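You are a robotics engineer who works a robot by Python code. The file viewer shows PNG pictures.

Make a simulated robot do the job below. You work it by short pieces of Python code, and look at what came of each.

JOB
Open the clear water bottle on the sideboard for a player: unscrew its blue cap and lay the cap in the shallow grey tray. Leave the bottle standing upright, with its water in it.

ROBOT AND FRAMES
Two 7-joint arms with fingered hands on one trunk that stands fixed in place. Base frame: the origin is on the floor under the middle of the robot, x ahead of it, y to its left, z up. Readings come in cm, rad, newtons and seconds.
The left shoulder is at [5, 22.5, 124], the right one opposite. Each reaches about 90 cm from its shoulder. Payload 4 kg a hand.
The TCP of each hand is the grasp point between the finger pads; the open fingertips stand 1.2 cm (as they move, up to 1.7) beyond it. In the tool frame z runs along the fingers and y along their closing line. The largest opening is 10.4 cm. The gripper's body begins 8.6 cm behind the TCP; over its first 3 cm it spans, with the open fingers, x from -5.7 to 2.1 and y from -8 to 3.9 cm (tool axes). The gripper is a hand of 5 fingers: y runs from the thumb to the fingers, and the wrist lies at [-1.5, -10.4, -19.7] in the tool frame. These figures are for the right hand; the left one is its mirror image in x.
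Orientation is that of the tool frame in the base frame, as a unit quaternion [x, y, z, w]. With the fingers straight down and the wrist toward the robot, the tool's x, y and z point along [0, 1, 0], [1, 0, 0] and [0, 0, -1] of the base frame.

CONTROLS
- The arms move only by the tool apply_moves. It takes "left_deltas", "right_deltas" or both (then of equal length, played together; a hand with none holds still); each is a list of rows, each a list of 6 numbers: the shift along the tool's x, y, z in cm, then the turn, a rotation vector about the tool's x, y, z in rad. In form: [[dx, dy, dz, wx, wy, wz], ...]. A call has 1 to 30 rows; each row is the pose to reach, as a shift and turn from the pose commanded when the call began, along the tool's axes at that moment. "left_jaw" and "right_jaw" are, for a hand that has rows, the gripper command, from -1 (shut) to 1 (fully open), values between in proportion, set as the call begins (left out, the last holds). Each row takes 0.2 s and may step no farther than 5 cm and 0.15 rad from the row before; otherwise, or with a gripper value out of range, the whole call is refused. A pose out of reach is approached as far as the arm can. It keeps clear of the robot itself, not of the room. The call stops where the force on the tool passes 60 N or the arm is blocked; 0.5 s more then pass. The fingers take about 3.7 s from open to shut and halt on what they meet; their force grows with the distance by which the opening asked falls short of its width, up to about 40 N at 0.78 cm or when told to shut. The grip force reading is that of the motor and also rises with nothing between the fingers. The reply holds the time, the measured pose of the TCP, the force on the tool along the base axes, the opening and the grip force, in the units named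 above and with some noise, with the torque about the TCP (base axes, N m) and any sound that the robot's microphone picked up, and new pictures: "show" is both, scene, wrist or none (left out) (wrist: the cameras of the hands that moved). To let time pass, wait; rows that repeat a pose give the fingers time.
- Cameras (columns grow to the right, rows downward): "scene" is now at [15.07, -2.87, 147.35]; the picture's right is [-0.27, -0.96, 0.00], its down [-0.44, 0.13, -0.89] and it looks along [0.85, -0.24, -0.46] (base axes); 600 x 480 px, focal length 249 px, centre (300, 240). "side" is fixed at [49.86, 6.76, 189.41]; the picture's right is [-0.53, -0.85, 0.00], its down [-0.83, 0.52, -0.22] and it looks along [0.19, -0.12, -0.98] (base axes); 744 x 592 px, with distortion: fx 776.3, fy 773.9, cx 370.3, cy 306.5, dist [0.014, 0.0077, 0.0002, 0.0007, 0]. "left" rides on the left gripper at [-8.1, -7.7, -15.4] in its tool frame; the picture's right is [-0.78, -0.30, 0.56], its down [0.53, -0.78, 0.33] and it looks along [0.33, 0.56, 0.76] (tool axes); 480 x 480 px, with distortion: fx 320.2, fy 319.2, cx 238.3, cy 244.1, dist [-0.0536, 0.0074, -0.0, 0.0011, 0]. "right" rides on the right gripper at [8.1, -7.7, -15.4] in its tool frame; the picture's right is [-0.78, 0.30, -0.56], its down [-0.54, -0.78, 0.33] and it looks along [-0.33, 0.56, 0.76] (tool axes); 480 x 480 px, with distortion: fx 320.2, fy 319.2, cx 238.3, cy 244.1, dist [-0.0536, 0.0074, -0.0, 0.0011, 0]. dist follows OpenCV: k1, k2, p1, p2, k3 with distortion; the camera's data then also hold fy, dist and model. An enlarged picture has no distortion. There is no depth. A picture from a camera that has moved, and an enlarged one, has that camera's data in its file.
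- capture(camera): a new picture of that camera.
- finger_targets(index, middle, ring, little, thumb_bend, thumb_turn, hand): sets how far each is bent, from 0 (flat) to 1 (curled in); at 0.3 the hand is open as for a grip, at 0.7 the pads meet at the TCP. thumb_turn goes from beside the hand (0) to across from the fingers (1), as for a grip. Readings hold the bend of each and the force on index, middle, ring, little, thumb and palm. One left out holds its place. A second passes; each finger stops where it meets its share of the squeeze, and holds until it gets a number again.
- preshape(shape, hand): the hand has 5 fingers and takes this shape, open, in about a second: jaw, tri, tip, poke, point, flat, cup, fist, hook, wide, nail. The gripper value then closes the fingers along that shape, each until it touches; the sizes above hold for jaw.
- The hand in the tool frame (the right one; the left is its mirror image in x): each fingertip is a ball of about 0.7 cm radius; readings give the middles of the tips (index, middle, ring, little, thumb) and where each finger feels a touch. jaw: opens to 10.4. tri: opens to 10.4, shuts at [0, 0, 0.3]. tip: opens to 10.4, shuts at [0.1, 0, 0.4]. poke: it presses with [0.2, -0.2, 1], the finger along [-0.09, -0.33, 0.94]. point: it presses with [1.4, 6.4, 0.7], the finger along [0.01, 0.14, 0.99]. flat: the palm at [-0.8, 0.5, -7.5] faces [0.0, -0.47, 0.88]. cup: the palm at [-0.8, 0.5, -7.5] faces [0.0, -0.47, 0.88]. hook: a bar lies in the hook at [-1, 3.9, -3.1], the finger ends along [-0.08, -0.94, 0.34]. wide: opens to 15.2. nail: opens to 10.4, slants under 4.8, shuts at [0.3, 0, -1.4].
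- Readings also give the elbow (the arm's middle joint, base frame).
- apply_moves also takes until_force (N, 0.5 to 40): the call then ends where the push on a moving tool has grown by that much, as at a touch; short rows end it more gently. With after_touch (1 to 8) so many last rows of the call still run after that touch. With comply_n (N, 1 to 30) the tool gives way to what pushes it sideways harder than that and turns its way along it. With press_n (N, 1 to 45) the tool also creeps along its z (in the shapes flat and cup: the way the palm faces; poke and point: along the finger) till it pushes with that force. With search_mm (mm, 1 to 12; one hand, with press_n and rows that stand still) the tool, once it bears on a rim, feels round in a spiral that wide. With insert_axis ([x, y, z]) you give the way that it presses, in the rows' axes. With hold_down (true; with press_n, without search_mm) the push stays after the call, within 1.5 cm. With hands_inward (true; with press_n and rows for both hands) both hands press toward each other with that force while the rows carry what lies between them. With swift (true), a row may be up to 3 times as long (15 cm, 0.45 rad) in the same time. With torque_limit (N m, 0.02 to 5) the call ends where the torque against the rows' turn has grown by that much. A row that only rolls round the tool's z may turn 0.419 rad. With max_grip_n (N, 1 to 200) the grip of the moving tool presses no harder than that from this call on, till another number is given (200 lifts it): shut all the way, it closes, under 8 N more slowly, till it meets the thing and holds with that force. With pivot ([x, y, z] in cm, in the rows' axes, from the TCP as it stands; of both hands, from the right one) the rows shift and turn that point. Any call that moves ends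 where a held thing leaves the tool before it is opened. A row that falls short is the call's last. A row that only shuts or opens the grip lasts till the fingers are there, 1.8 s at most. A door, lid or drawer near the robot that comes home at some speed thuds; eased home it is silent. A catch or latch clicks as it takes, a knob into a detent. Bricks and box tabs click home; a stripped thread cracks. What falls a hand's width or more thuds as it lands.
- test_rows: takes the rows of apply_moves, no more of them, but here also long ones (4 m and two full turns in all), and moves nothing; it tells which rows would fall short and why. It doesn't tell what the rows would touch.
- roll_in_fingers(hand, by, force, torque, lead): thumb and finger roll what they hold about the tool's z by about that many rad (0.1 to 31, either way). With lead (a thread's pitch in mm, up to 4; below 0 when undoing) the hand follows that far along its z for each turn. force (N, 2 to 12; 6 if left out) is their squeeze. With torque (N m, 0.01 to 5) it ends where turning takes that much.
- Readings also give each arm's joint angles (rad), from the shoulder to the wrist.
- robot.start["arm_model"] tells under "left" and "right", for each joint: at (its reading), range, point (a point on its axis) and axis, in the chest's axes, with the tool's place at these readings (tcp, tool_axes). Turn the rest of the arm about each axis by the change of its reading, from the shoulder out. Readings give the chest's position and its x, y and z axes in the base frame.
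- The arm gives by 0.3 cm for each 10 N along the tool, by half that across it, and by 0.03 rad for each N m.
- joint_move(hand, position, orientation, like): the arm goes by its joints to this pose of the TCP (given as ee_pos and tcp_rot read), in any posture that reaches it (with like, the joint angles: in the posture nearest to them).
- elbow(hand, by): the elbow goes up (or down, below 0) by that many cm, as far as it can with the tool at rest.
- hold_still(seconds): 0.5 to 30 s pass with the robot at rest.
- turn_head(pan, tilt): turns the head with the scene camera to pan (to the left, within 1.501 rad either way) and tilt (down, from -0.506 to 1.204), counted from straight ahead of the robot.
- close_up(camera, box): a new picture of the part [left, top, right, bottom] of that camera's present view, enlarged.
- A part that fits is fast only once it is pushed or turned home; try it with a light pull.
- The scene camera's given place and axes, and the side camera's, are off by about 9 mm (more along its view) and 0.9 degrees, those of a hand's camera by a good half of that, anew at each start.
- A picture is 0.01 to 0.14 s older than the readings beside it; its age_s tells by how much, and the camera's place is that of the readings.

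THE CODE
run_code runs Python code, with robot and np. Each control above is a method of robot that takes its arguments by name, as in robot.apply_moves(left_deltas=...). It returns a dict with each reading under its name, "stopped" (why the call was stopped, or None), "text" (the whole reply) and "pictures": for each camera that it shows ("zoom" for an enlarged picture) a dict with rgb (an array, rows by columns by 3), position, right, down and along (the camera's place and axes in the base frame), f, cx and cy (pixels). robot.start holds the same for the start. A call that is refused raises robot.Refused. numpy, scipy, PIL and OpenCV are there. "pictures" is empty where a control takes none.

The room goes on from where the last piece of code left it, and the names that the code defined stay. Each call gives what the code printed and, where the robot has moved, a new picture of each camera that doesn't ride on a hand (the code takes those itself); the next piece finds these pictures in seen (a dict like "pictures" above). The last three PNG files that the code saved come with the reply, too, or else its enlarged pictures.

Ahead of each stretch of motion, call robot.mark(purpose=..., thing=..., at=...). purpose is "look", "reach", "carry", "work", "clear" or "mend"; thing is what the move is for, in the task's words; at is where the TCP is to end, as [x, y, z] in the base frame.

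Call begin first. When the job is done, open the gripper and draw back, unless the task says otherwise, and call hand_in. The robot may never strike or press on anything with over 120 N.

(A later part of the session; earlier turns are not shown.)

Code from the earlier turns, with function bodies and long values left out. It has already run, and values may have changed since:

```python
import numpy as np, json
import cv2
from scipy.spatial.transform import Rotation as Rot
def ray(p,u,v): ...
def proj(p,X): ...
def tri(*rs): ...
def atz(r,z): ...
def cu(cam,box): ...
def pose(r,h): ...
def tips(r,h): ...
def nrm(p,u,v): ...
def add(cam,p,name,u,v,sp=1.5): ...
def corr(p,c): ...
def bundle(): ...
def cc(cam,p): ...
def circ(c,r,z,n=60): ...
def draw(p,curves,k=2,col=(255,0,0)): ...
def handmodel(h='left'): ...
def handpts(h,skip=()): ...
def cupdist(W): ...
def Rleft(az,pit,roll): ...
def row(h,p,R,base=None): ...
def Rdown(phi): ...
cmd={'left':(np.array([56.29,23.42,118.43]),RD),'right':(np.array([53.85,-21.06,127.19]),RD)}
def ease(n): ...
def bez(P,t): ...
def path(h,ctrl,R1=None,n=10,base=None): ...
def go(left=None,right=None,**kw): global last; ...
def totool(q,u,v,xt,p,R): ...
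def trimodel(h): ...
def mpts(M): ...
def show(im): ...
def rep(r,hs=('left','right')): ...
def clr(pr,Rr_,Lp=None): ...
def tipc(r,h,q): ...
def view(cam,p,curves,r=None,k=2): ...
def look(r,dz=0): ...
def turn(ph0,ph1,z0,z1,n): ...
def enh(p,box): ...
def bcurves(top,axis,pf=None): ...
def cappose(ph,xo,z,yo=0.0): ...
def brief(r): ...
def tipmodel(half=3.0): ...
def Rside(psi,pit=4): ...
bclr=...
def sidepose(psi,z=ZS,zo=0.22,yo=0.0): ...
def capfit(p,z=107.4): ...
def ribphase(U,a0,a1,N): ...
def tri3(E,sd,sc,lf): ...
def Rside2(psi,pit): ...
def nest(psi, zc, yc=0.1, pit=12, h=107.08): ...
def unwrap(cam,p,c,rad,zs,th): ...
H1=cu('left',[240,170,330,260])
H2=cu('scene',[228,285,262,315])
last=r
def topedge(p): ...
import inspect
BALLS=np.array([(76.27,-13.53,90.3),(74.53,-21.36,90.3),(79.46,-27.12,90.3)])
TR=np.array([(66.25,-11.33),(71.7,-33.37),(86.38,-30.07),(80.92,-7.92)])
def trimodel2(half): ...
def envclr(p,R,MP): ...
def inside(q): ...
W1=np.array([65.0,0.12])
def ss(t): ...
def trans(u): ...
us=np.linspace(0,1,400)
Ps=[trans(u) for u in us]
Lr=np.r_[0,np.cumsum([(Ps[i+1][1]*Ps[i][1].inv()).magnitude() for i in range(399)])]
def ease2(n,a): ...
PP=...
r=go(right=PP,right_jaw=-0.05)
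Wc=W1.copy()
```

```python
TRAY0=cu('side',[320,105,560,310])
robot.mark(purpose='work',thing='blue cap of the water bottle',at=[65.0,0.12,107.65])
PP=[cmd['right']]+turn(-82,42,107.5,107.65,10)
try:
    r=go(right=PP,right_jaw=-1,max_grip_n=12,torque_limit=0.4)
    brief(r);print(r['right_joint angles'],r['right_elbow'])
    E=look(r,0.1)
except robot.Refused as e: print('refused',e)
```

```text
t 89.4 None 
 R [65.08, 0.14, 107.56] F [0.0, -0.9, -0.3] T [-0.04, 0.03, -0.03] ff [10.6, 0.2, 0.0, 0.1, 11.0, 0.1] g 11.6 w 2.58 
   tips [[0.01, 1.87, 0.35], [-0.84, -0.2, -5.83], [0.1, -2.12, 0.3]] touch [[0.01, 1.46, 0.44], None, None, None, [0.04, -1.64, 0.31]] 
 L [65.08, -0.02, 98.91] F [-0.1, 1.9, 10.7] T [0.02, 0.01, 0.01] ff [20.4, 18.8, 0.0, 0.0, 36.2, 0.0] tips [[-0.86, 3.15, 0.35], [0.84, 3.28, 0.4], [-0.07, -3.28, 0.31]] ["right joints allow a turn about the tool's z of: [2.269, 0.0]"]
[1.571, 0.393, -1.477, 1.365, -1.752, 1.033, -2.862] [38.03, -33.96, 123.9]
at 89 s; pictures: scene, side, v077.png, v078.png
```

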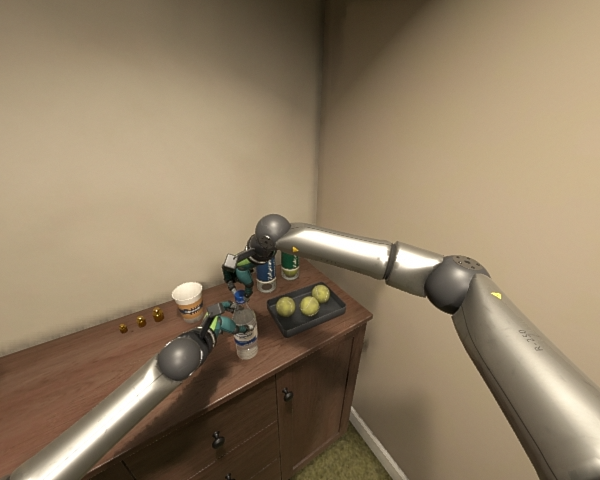

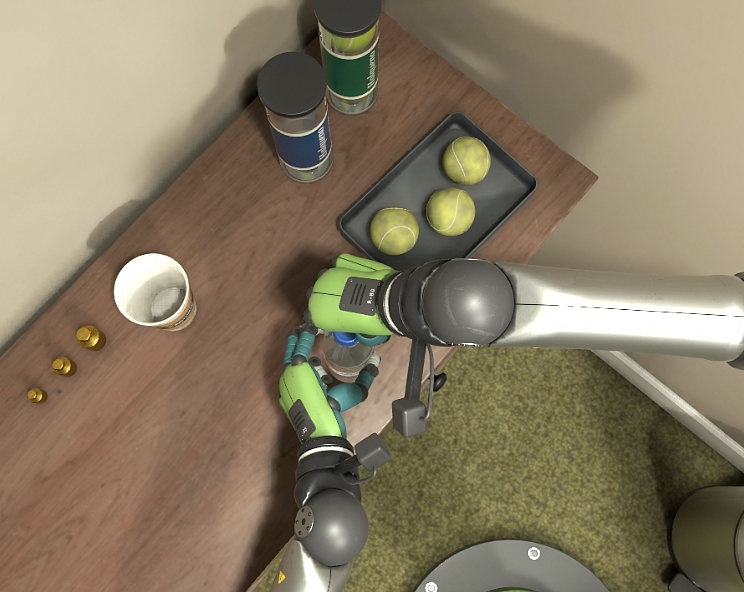

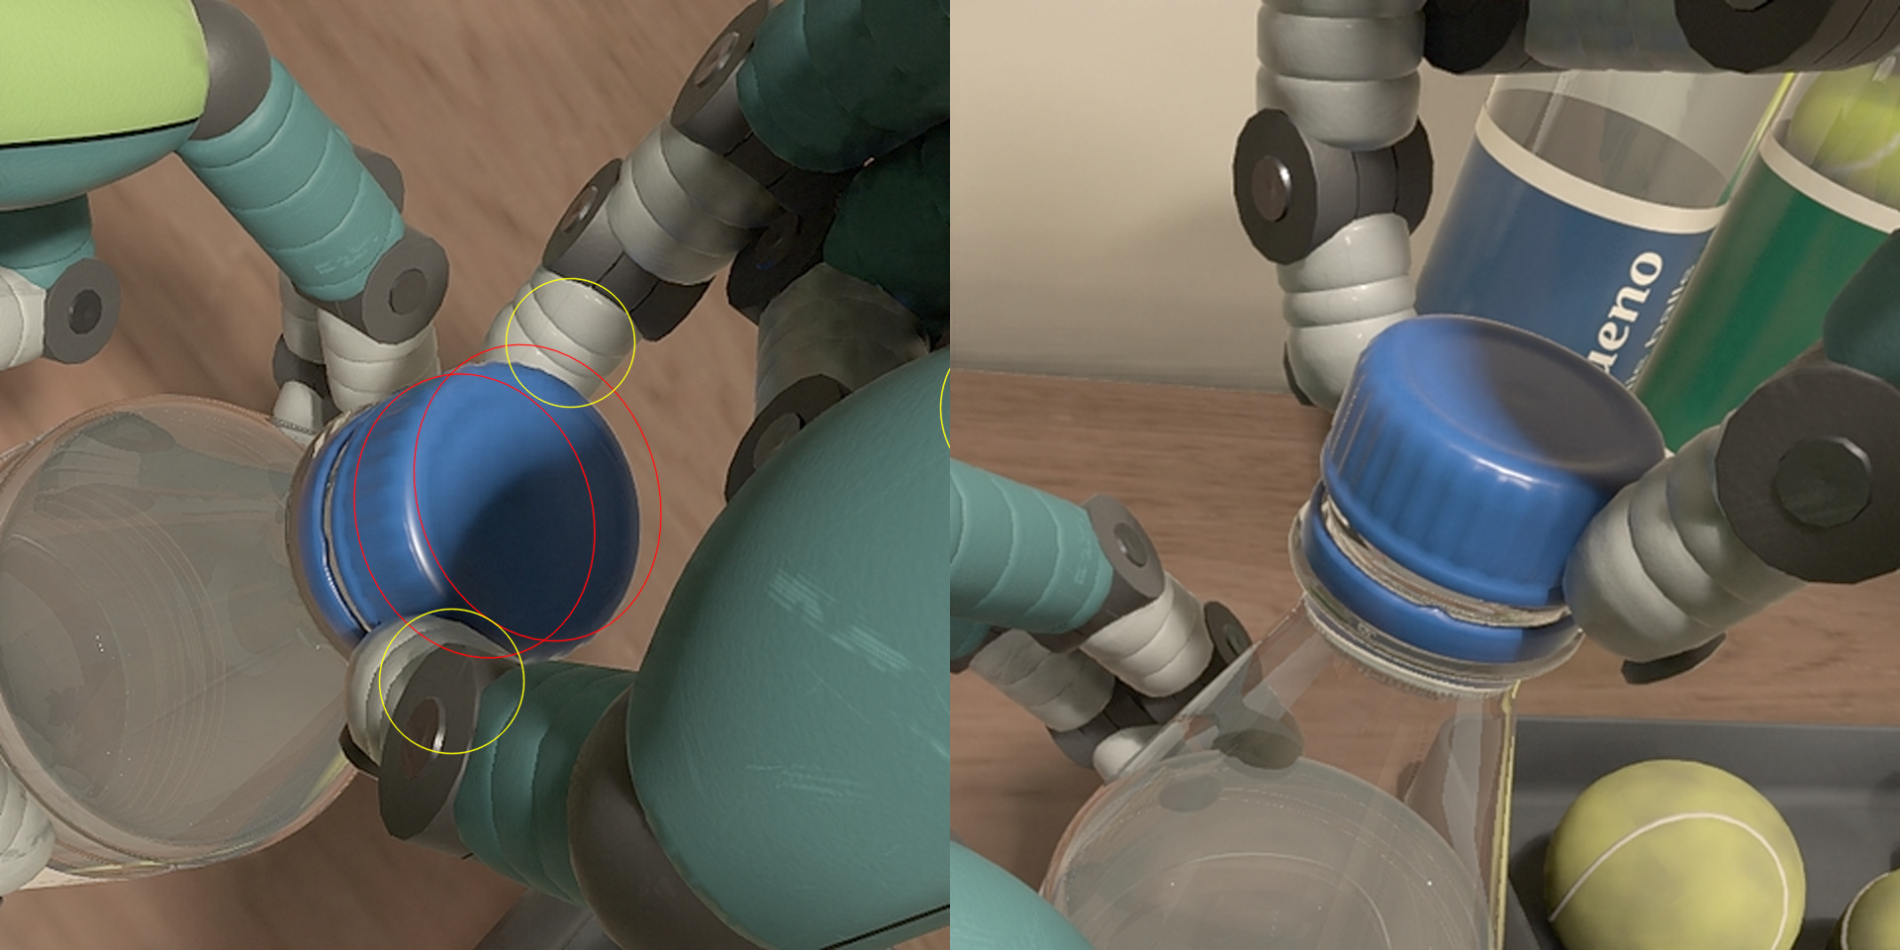

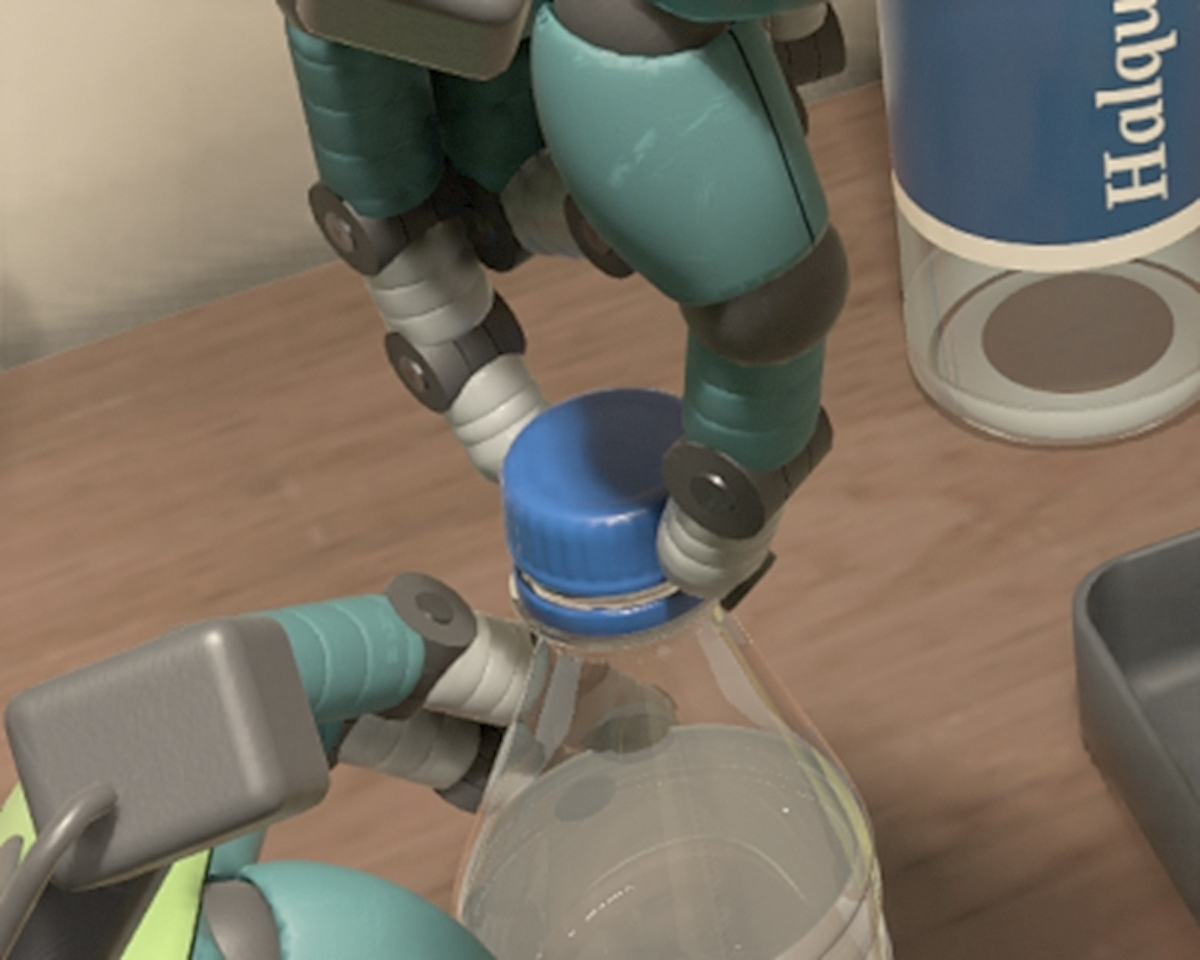

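```python
def stroke(z0,z1,ph0=-82,ph1=42,n=10,phs=42):
    robot.mark(purpose='work',thing='blue cap of the water bottle',at=[float(Wc[0]),float(Wc[1]),float(z1)])
    r=go(right=[cmd['right']]+turn(phs,ph0,cmd['right'][0][2],z0,9),right_jaw=-0.18)
    brief(r)
    if r['stopped']: return r
    r=go(right=[cmd['right']]+turn(ph0,ph1,z0,z1,n),right_jaw=-1,max_grip_n=12,torque_limit=0.4)
    brief(r);return r
r=stroke(107.55,107.8)
E=look(r,0.2)
```

```text
t 92.7 None 
 R [65.07, 0.03, 107.21] F [0.5, -0.3, -1.0] T [-0.02, 0.0, -0.03] ff [0.0, 0.0, 0.1, 0.0, 0.0, 0.0] g 0.0 w 4.25 
   tips [[-0.04, 2.91, 0.35], [-0.78, -0.45, -4.79], [-0.03, -2.9, 0.24]] touch None 
 L [65.07, -0.05, 98.91] F [0.7, 1.0, 11.2] T [-0.05, 0.07, -0.02] ff [20.5, 18.9, 0.1, 0.0, 36.2, 0.1] tips [[-0.86, 3.15, 0.35], [0.84, 3.28, 0.4], [-0.07, -3.28, 0.31]] ["right joints allow a turn about the tool's z of: [0.175, -2.269]"]
t 96.2 None 
 R [65.16, 0.16, 107.8] F [-0.6, 1.0, -0.5] T [-0.02, -0.01, 0.01] ff [10.4, 0.0, 0.0, 0.0, 10.7, 0.1] g 11.9 w 2.69 
   tips [[0.03, 2.07, 0.34], [-0.89, -0.26, -5.85], [0.02, -2.08, 0.3]] touch [[0.1, 1.49, 0.35], None, None, None, [-0.11, -1.58, 0.3]] 
 L [65.07, -0.06, 98.93] F [0.6, 1.1, 10.9] T [-0.03, 0.12, 0.0] ff [20.4, 19.3, 0.1, 0.1, 36.4, 0.1] tips [[-0.86, 3.15, 0.35], [0.84, 3.28, 0.4], [0.03, -3.3, 0.22]] ["right joints allow a turn about the tool's z of: [2.269, 0.0]"]
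at 96 s; pictures: scene, side, v079.png, v080.png
```

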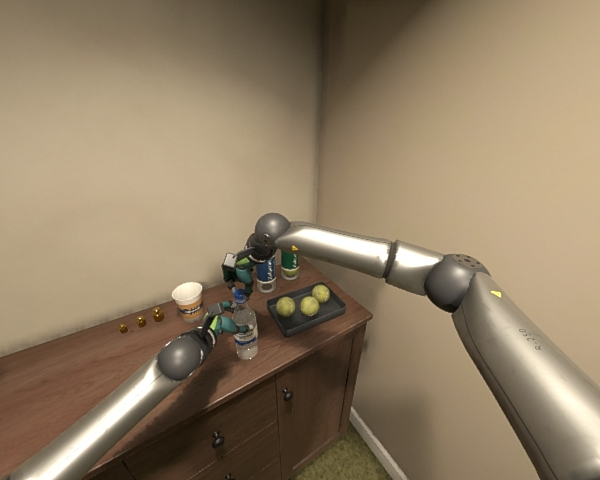

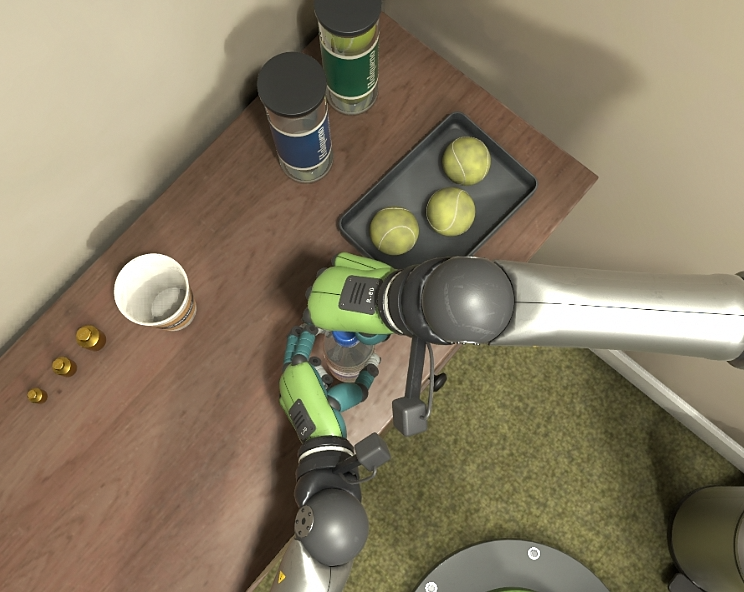

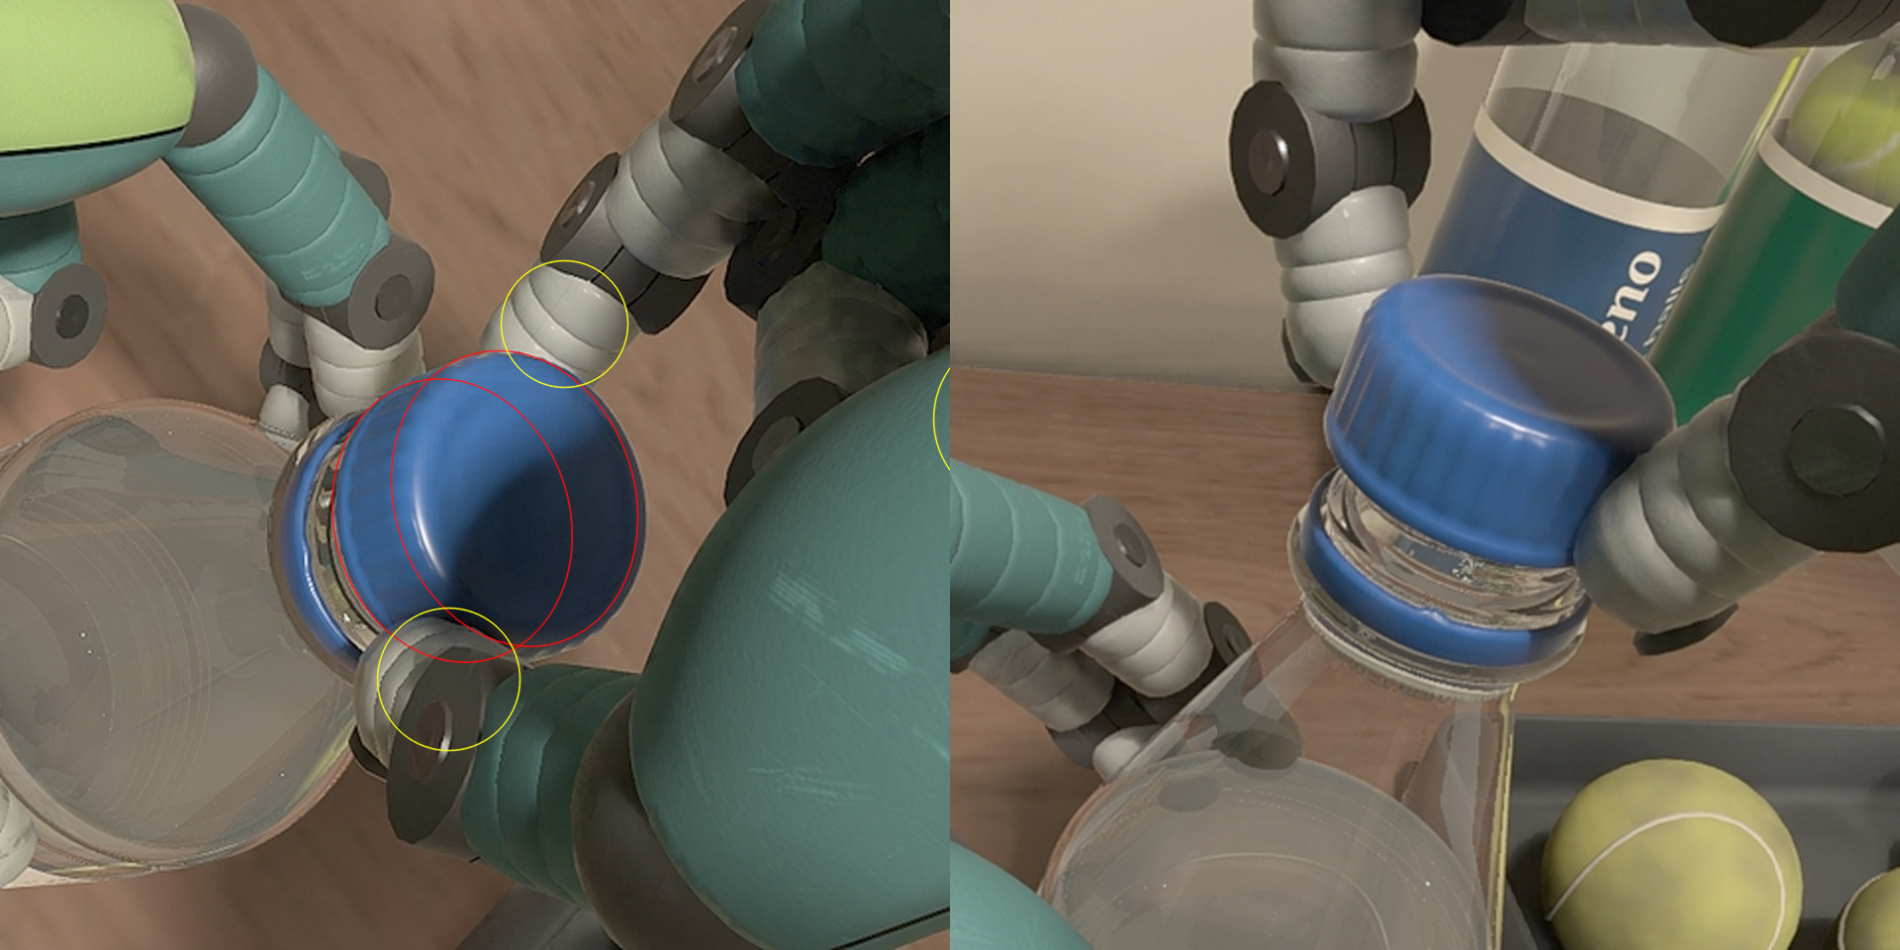

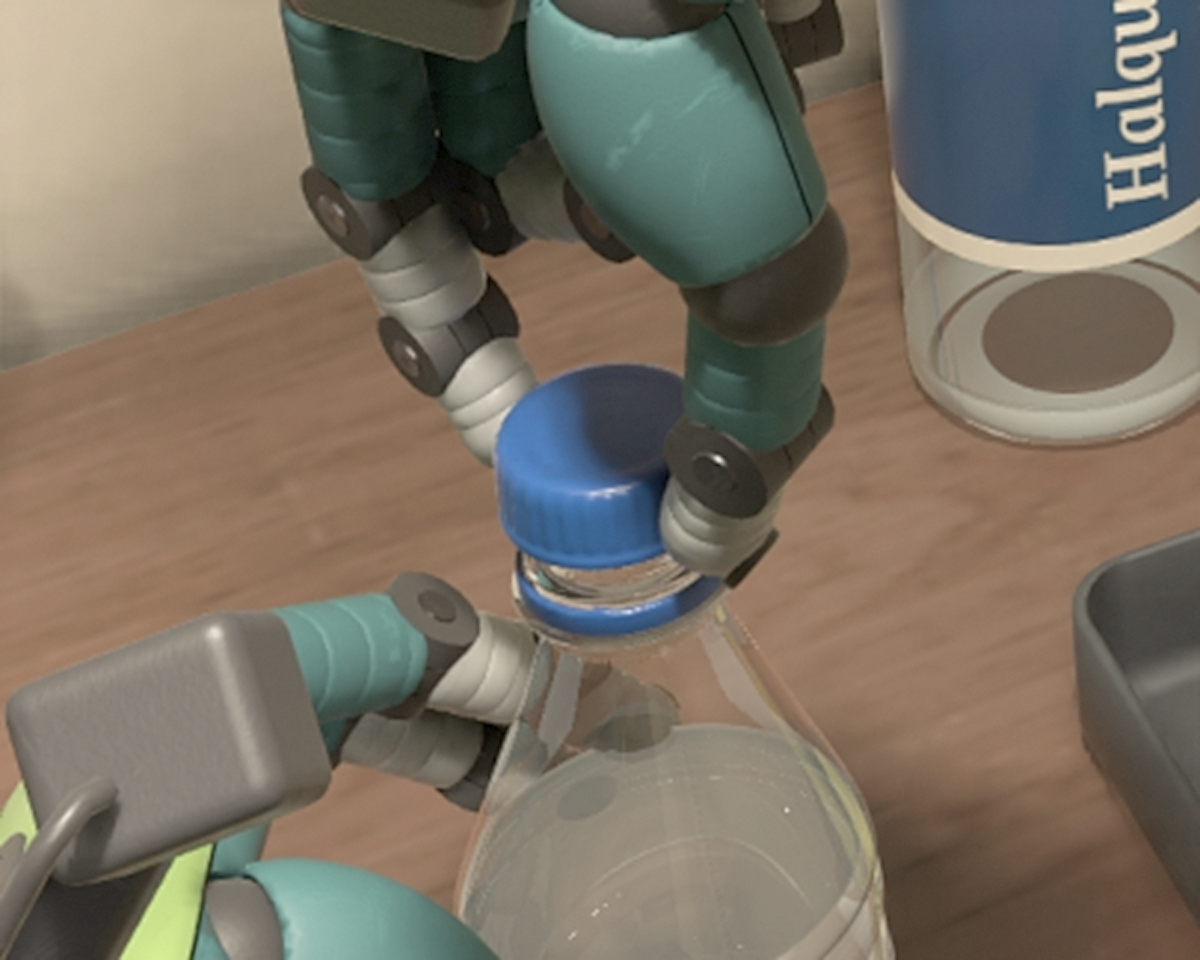

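```python
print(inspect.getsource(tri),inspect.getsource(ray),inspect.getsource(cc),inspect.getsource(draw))
p_,R_=pose(last,'right')
qR,qS,qL=cc('right',E[0]),cc('scene',E[1]),cc('left',E[2]);k=480/950
for nm,a,b,c_ in (('iDIP',(577,200),(317,152),(401,352)),('iPIP',(708,47),None,(331,212)),('tIP',(431,730),(885,450),(710,466))):
    rs=[ray(qR,a[0]*k,a[1]*k),ray(qS,c_[0]/2,c_[1]/2)]+([ray(qL,b[0]*k,b[1]*k)] if b else [])
    try: o=tri(rs)
    except TypeError: o=tri(*rs)
    P=o[0] if isinstance(o,tuple) else o
    print(nm,R_.inv().apply(P-p_),o)
H1=cu('scene',[205,235,295,320]);H2=cu('left',[160,0,480,320]);TRAY1=cu('scene',[260,272,350,344])
show(np.hstack([cv2.resize(H1['rgb'],(1050,840)),cv2.resize(H2['rgb'],(840,840))]))
qT=cc('side',TRAY0);qT1=cc('scene',TRAY1)
def topmap(q,im,z,x0=62,x1=90,y0=-36,y1=-5,s=30):
    xs=x1-np.arange(int((x1-x0)*s))/s;ys=y1-np.arange(int((y1-y0)*s))/s
    P=np.stack(list(np.meshgrid(xs,ys,indexing='ij'))+[np.full((len(xs),len(ys)),z)],-1)
    uv=proj(q,P.reshape(-1,3)).reshape(len(xs),len(ys),2).astype(np.float32)
    o=cv2.remap(im,uv[...,0],uv[...,1],cv2.INTER_CUBIC);o=(255*(o/255.)**0.7).astype(np.uint8)
    f=lambda x,y:(int(round((y1-y)*s)),int(round((x1-x)*s)))
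    for i in range(4): cv2.line(o,f(*TR[i]),f(*TR[(i+1)%4]),(255,0,0),1,cv2.LINE_AA)
    for b in BALLS: cv2.circle(o,f(*b[:2]),int(3.3*s),(255,0,0),1,cv2.LINE_AA)
    return o
show(np.hstack([topmap(qT,TRAY0['rgb'],90.1),topmap(qT1,TRAY1['rgb'],90.1)]))
show(np.hstack([cv2.resize(TRAY0['rgb'],(955,760)),cv2.resize(TRAY1['rgb'],(945,760))]))
```

```text
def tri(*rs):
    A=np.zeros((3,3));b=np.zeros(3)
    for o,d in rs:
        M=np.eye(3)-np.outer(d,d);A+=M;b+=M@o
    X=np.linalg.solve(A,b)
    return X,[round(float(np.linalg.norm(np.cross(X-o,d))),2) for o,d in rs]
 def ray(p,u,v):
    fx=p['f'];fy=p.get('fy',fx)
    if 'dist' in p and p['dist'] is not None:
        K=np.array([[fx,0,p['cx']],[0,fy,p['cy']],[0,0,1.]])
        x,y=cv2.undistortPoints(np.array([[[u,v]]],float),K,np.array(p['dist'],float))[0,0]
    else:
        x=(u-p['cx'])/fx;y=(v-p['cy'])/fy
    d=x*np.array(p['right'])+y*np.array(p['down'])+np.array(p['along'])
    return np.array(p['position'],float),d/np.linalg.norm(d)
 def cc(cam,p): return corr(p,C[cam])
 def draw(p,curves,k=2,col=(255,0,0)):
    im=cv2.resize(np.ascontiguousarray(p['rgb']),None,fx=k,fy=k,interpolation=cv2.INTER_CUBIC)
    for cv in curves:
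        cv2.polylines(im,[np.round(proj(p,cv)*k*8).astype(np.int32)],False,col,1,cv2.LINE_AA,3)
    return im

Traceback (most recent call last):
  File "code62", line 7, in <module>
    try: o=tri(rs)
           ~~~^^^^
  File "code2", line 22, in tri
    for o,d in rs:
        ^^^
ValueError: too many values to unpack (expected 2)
at 96 s; pictures: none, as the robot has not moved
```

```python
for nm,a,b,c_ in (('iDIP',(577,200),(317,152),(401,352)),('iPIP',(708,47),None,(331,212)),('tIP',(431,730),(885,450),(710,466))):
    rs=[ray(qR,a[0]*k,a[1]*k),ray(qS,c_[0]/2,c_[1]/2)]+([ray(qL,b[0]*k,b[1]*k)] if b else [])
    o=tri(*rs)
    print(nm,R_.inv().apply(o[0]-p_),o)
H1=cu('scene',[205,235,295,320]);H2=cu('left',[160,0,480,320]);TRAY1=cu('scene',[260,272,350,344])
show(np.hstack([cv2.resize(H1['rgb'],(1050,840)),cv2.resize(H2['rgb'],(840,840))]))
qT=cc('side',TRAY0);qT1=cc('scene',TRAY1)
def topmap(q,im,z,x0=62,x1=90,y0=-36,y1=-5,s=30):
    xs=x1-np.arange(int((x1-x0)*s))/s;ys=y1-np.arange(int((y1-y0)*s))/s
    P=np.stack(list(np.meshgrid(xs,ys,indexing='ij'))+[np.full((len(xs),len(ys)),z)],-1)
    uv=proj(q,P.reshape(-1,3)).reshape(len(xs),len(ys),2).astype(np.float32)
    o=cv2.remap(im,uv[...,0],uv[...,1],cv2.INTER_CUBIC);o=(255*(o/255.)**0.7).astype(np.uint8)
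    f=lambda x,y:(int(round((y1-y)*s)),int(round((x1-x)*s)))
    for i in range(4): cv2.line(o,f(*TR[i]),f(*TR[(i+1)%4]),(255,0,0),1,cv2.LINE_AA)
    for b in BALLS: cv2.circle(o,f(*b[:2]),int(3.3*s),(255,0,0),1,cv2.LINE_AA)
    return o
show(np.hstack([topmap(qT,TRAY0['rgb'],90.1),topmap(qT1,TRAY1['rgb'],90.1)]))
show(np.hstack([cv2.resize(TRAY0['rgb'],(955,760)),cv2.resize(TRAY1['rgb'],(945,760))]))
```

```text
iDIP [ 1.01  2.7  -1.09] (array([ 66.5 ,   2.71, 108.89]), [0.15, 0.2, 0.08])
iPIP [ 2.32  1.86 -4.94] (array([ 64.99,   3.13, 112.74]), [0.07, 0.07])
tIP [ 0.98 -3.24 -1.77] (array([ 62.09,  -1.27, 109.57]), [0.11, 0.21, 0.11])
at 96 s; pictures: v081.png, v082.png, v083.png
```

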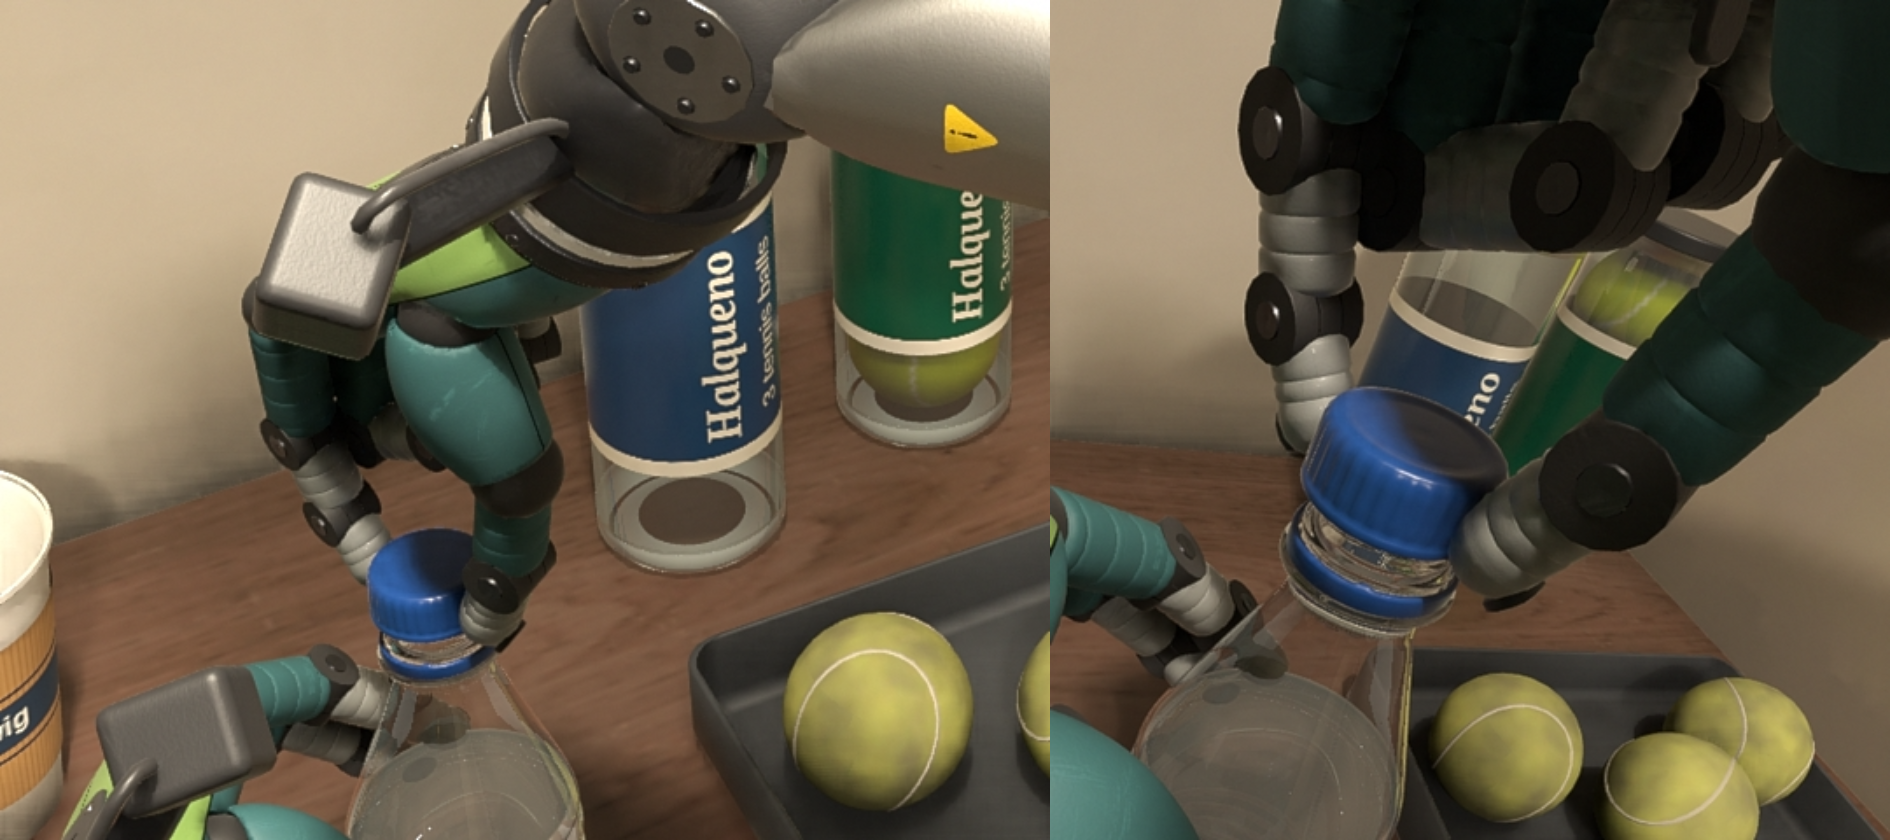

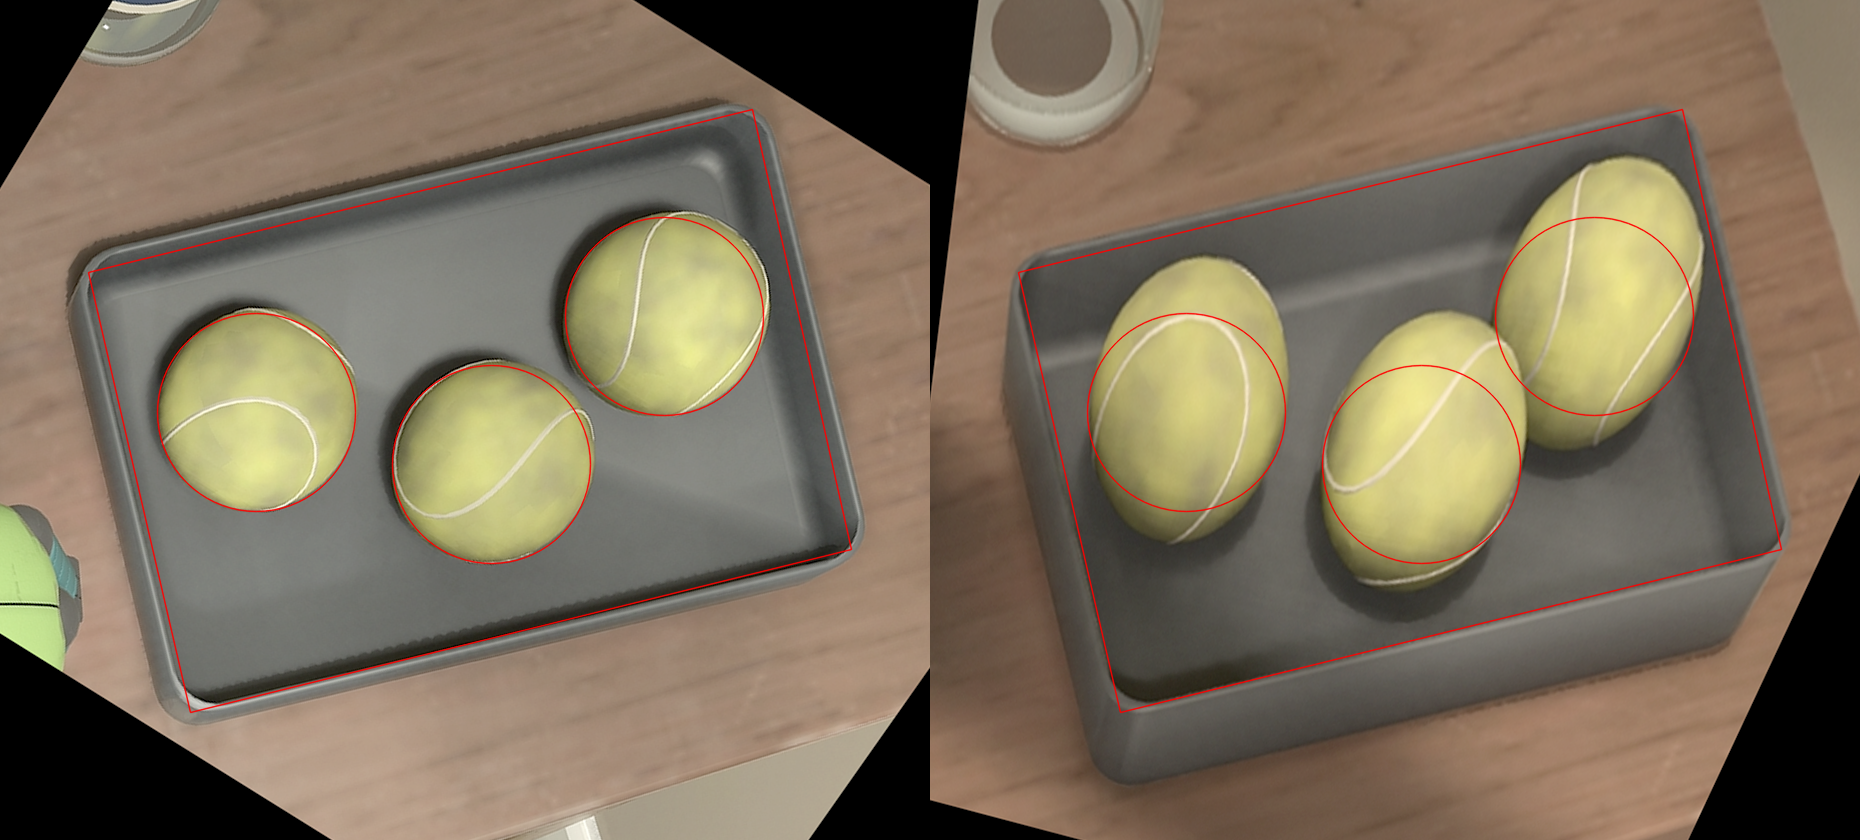

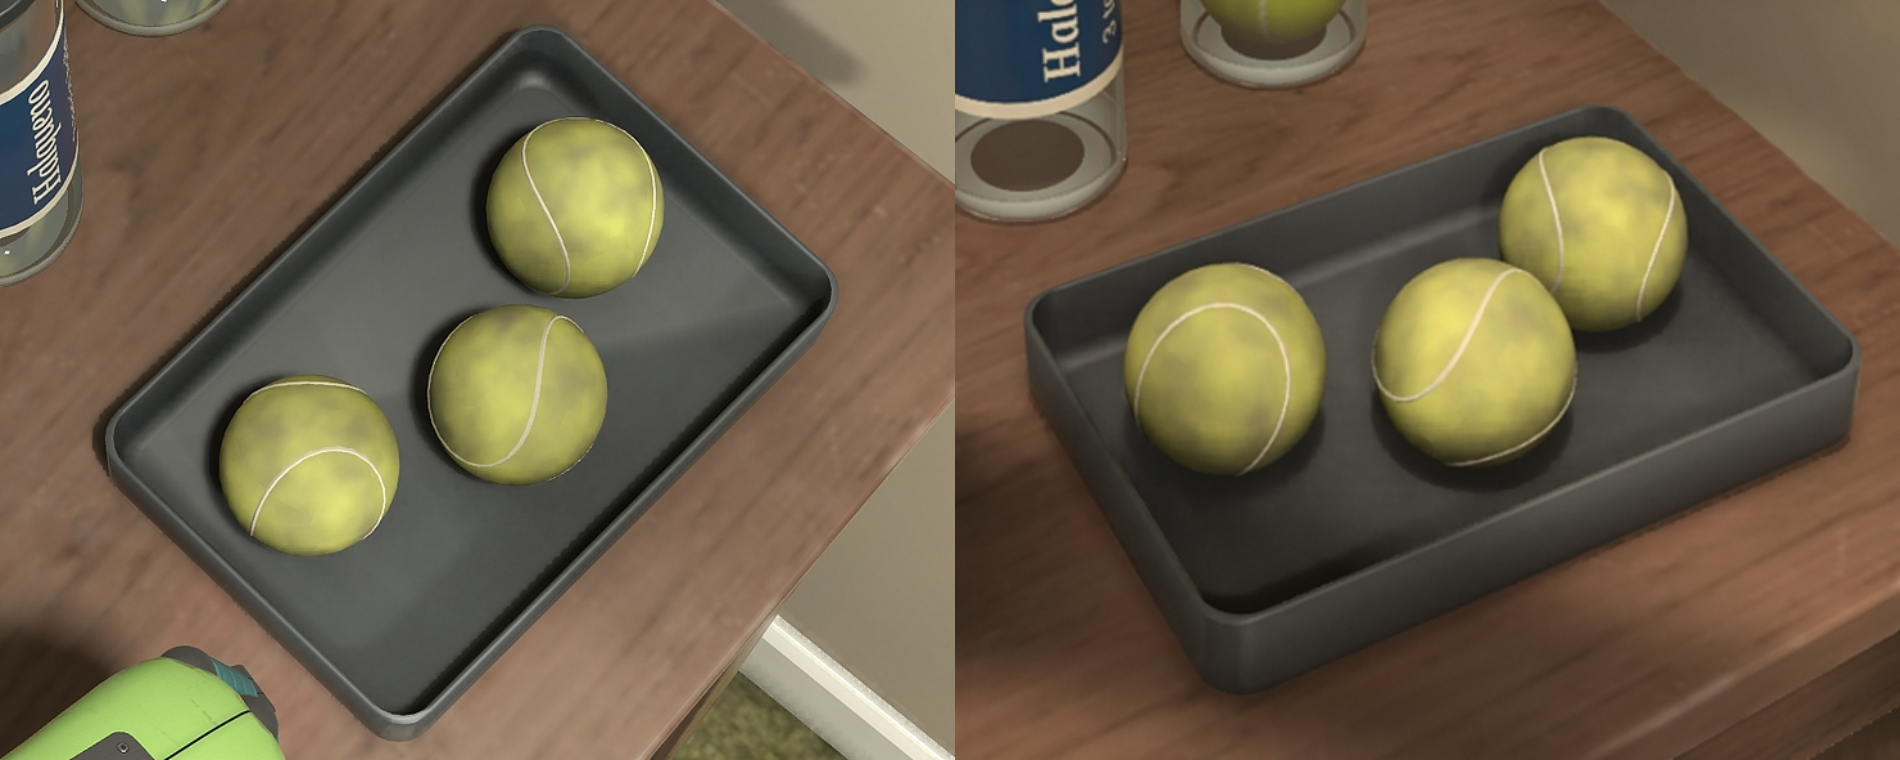

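```python
def tipmodel3(d):
    F=[([[0.9,2.9,-7.6],[0.5,3.85+0.5*d,-3.5]],0.95),([[0.5,3.85+0.5*d,-3.5],[0.2,3.05+0.9*d,-1.1]],0.85),([[0.2,3.05+0.9*d,-1.1],[0.03,2.07+d,0.34]],0.72),
       ([[-1.0,3.4,-7.6],[-1.0,3.0,-3.4],[-0.9,0.4,-3.1],[-0.8,-0.4,-4.8]],0.9),
       ([[-2.8,2.9,-7.6],[-2.7,2.6,-3.6],[-2.6,0.1,-3.6],[-2.5,-0.64,-5.4]],0.9),
       ([[-4.6,2.2,-8.3],[-4.2,1.8,-4.6],[-3.9,-0.2,-4.6],[-3.6,-0.8,-6.1]],0.9),
       ([[0,-3.3,-8.5],[0,-3.8-0.3*d,-6.7]],1.6),([[0,-4.1-0.55*d,-4.9],[0,-3.2-0.9*d,-1.75]],1.02),([[0,-3.2-0.9*d,-1.75],[0,-2.08-d,0.3]],0.78),
       ([[-4.4,1.8,-8.6],[-4.2,-3.5,-11.5]],1.4),([[0.9,2.4,-8.0],[0.6,-3.5,-11.5]],1.4),
       ([[-1.5,-5.5,-13.2],[-1.5,-7.1,-15.3]],3.8),([[-1.5,-10.4,-19.7],[-1.5,-10.4,-19.7]],4.0),([[8.1,-7.7,-15.4],[8.6,-8.6,-16.6]],2.0)]
    return [(np.array(a,float),r) for a,r in F]
TN=np.array([(lambda e:np.array([-e[1],e[0]])/np.linalg.norm(e))(TR[(i+1)%4]-TR[i]) for i in range(4)])
def envclr(p,R,MP):
    P,Rd,I=MP;W=p+P@R.as_matrix().T
    db=(np.linalg.norm(W[:,None]-BALLS[None],axis=2)-3.35).min(1)-Rd
    ins=((W[:,None,:2]-TR[None])*TN[None]).sum(2).min(1)
    dt=np.hypot(ins+0.2,np.maximum(W[:,2]-89.95,0))-0.22-Rd
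    dc=np.min([np.hypot(np.maximum(np.hypot(*(W[:,:2]-c).T)-4.1,0),np.maximum(W[:,2]-107.6,0))-Rd for c in ((93,-9.6),(98.2,-20.3))])
    return db.min(),dt.min(),dc
MP=mpts(tipmodel3(0.4));res=[]
RS={ph:Rdown(ph) for ph in range(-110,121,5)}
for x in np.arange(67,86,0.3):
    for y in np.arange(-33,-8,0.3):
        if inside(np.array([x,y]))<2.2 or (np.hypot(*(BALLS[:,:2]-[x,y]).T)<5.4).any(): continue
        for ph in RS:
            c=envclr(np.array([x,y,88.05]),RS[ph],MP);res.append((min(c),x,y,ph,c))
res.sort(key=lambda t:-t[0]);seen_=[]
for t in res:
    if any(np.hypot(t[1]-s[1],t[2]-s[2])<4 and abs(t[3]-s[3])<15 for s in seen_): continue
    seen_.append(t);print(np.round(t[:4],2),np.round(t[4],2),'cap-wall',round(inside(np.array(t[1:3]))-1.55,2),'cap-ball',round(np.hypot(*(BALLS[:,:2]-t[1:3]).T).min()-4.9,2))
    if len(seen_)>15:break
```

```text
[   0.58   70.6   -15.3  -105.  ] [0.68 0.58 5.77] cap-wall 1.72 cap-ball 1.04
[  0.56  81.4  -20.7  120.  ] [0.6  0.56 5.36] cap-wall 1.04 cap-ball 1.81
[  0.54  80.5  -18.3   75.  ] [0.67 0.54 5.73] cap-wall 1.34 cap-ball 1.48
[  0.5  73.9 -28.2 -50. ] [ 0.5   0.59 13.07] cap-wall 1.83 cap-ball 0.76
[  0.45  72.7  -28.2  -65.  ] [ 0.49  0.45 11.56] cap-wall 0.66 cap-ball 1.95
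[  0.42  69.7  -15.9  -90.  ] [0.42 0.56 8.78] cap-wall 0.7 cap-ball 2.08
[  0.36  81.4  -19.2   95.  ] [0.36 0.59 4.96] cap-wall 0.68 cap-ball 2.3
[  0.1  70.3 -14.7 -45. ] [ 0.15  0.1  15.78] cap-wall 1.57 cap-ball 1.18
[  0.06  74.2  -29.1  -35.  ] [ 0.11  0.06 16.04] cap-wall 1.9 cap-ball 0.72
[ -0.04  80.5  -19.5   60.  ] [-0.04  0.01  7.31] cap-wall 1.63 cap-ball 1.35
[ -0.1  69.7 -15.3 -75. ] [-0.1  -0.   11.78] cap-wall 0.85 cap-ball 1.9
[ -0.16  81.4  -19.5  -60.  ] [-0.16  0.12  2.37] cap-wall 0.76 cap-ball 2.22
[ -0.2  69.7 -15.  -60. ] [-0.2  -0.13 14.73] cap-wall 0.92 cap-ball 1.83
[ -0.25  74.8  -30.   -20.  ] [-0.25 -0.19 17.08] cap-wall 1.06 cap-ball 0.58
[ -0.26  79.9  -19.2  -25.  ] [-0.26 -0.22  8.89] cap-wall 2.14 cap-ball 0.89
[ -0.27  69.4  -14.7  120.  ] [-0.08 -0.27 13.59] cap-wall 0.7 cap-ball 2.07
at 96 s; pictures: none, as the robot has not moved
```

```python
from scipy.optimize import minimize
FL=86.9
th=np.linspace(0,2*np.pi,16,endpoint=False)
CP=np.vstack([np.stack([1.35*np.cos(th),1.35*np.sin(th),np.full(16,z)],1) for z in (-0.2,0.7)])
def withcap(MP): return (np.vstack([MP[0],CP]),np.r_[MP[1],np.full(32,0.2)],np.r_[MP[2],np.full(32,99)])
MPc=withcap(mpts(tipmodel3(0.4)+tipmodel3(0)[:9]))
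def mk(v):
    R=Rot.from_rotvec(np.radians([v[3],v[4],0]))*Rdown(v[2]);z=FL-(R.apply(MPc[0])[:,2]-MPc[1]).min()
    return np.array([v[0],v[1],z]),R
cands=[]
for v0 in ((73.6,-28.2,-55),(80.5,-18.3,70),(70.3,-14.7,-45),(74.5,-29.5,-25)):
  for tm in (0.01,6,11):
    def f(v):
        c=envclr(*mk(v),MPc);return -min(c[0]-0.25,c[1])+0.3*max(0,np.hypot(v[3],v[4])-tm)+0.05*max(0,abs(v[2]-v0[2])-10)
    best=None
    for s in range(4):
        x0=np.r_[v0,0,0]+np.random.randn(5)*[0.3,0.3,3,tm/3,tm/3]
        o=minimize(f,x0,method='Nelder-Mead',options=dict(initial_simplex=np.vstack([x0,x0+np.diag([0.5,0.5,6,3,3])]),maxfev=900))
        if best is None or o.fun<best.fun: best=o
    p,R=mk(best.x);cands.append(best.x)
    print(np.round(best.x,1),round(p[2],2),np.round(envclr(p,R,MPc),2))
for i in (1,4,7):
    p,R=mk(cands[i])
    print(robot.test_rows(right_deltas=[[float(x) for x in row('right',*q)] for q in ((cmd['right'][0]+[0,0,2.5],cmd['right'][1]),(p+[0,0,14],R),(p,R))])['text'].split('\n')[:-1])
```

```text
[ 73.6 -28.3 -51.6   0.    0. ] 87.98 [ 0.78  0.53 13.07]
[ 73.8 -28.2 -51.3   2.   -3.4] 88.0 [ 0.79  0.54 14.08]
[ 73.6 -28.1 -51.5   2.9  -1.3] 88.02 [ 0.79  0.54 13.68]
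[ 80.6 -18.3  75.1   0.   -0. ] 87.98 [0.73 0.48 5.7 ]
[ 80.5 -18.   75.8   3.2   2.1] 88.09 [0.76 0.51 5.66]
[ 80.5 -17.9  77.5   4.9   3.7] 88.15 [0.76 0.51 5.47]
[ 70.2 -14.6 -43.1   0.   -0. ] 87.98 [ 0.3   0.05 15.79]
[ 70.4 -14.9 -43.1  -4.5  -2.1] 88.18 [ 0.37  0.12 15.73]
[ 70.6 -14.8 -43.   -2.8  -6.4] 88.26 [ 0.38  0.13 15.8 ]
[ 74.2 -29.3 -35.   -0.    0. ] 87.98 [ 0.26  0.01 16.1 ]
[ 74.3 -29.1 -35.    5.4  -1.6] 88.03 [ 0.3   0.05 16.98]
[ 74.1 -29.1 -35.    6.7   2.1] 88.2 [ 0.29  0.04 16.36]
['every row is in reach']
['right hand would fall short: row 2, 3 (row 2: joint 7 at its end (1 is at the shoulder); short by 23.0 cm and 0.541 rad; no clear posture reaches the last pose from here)']
['every row is in reach']
at 96 s; pictures: scene, side
```

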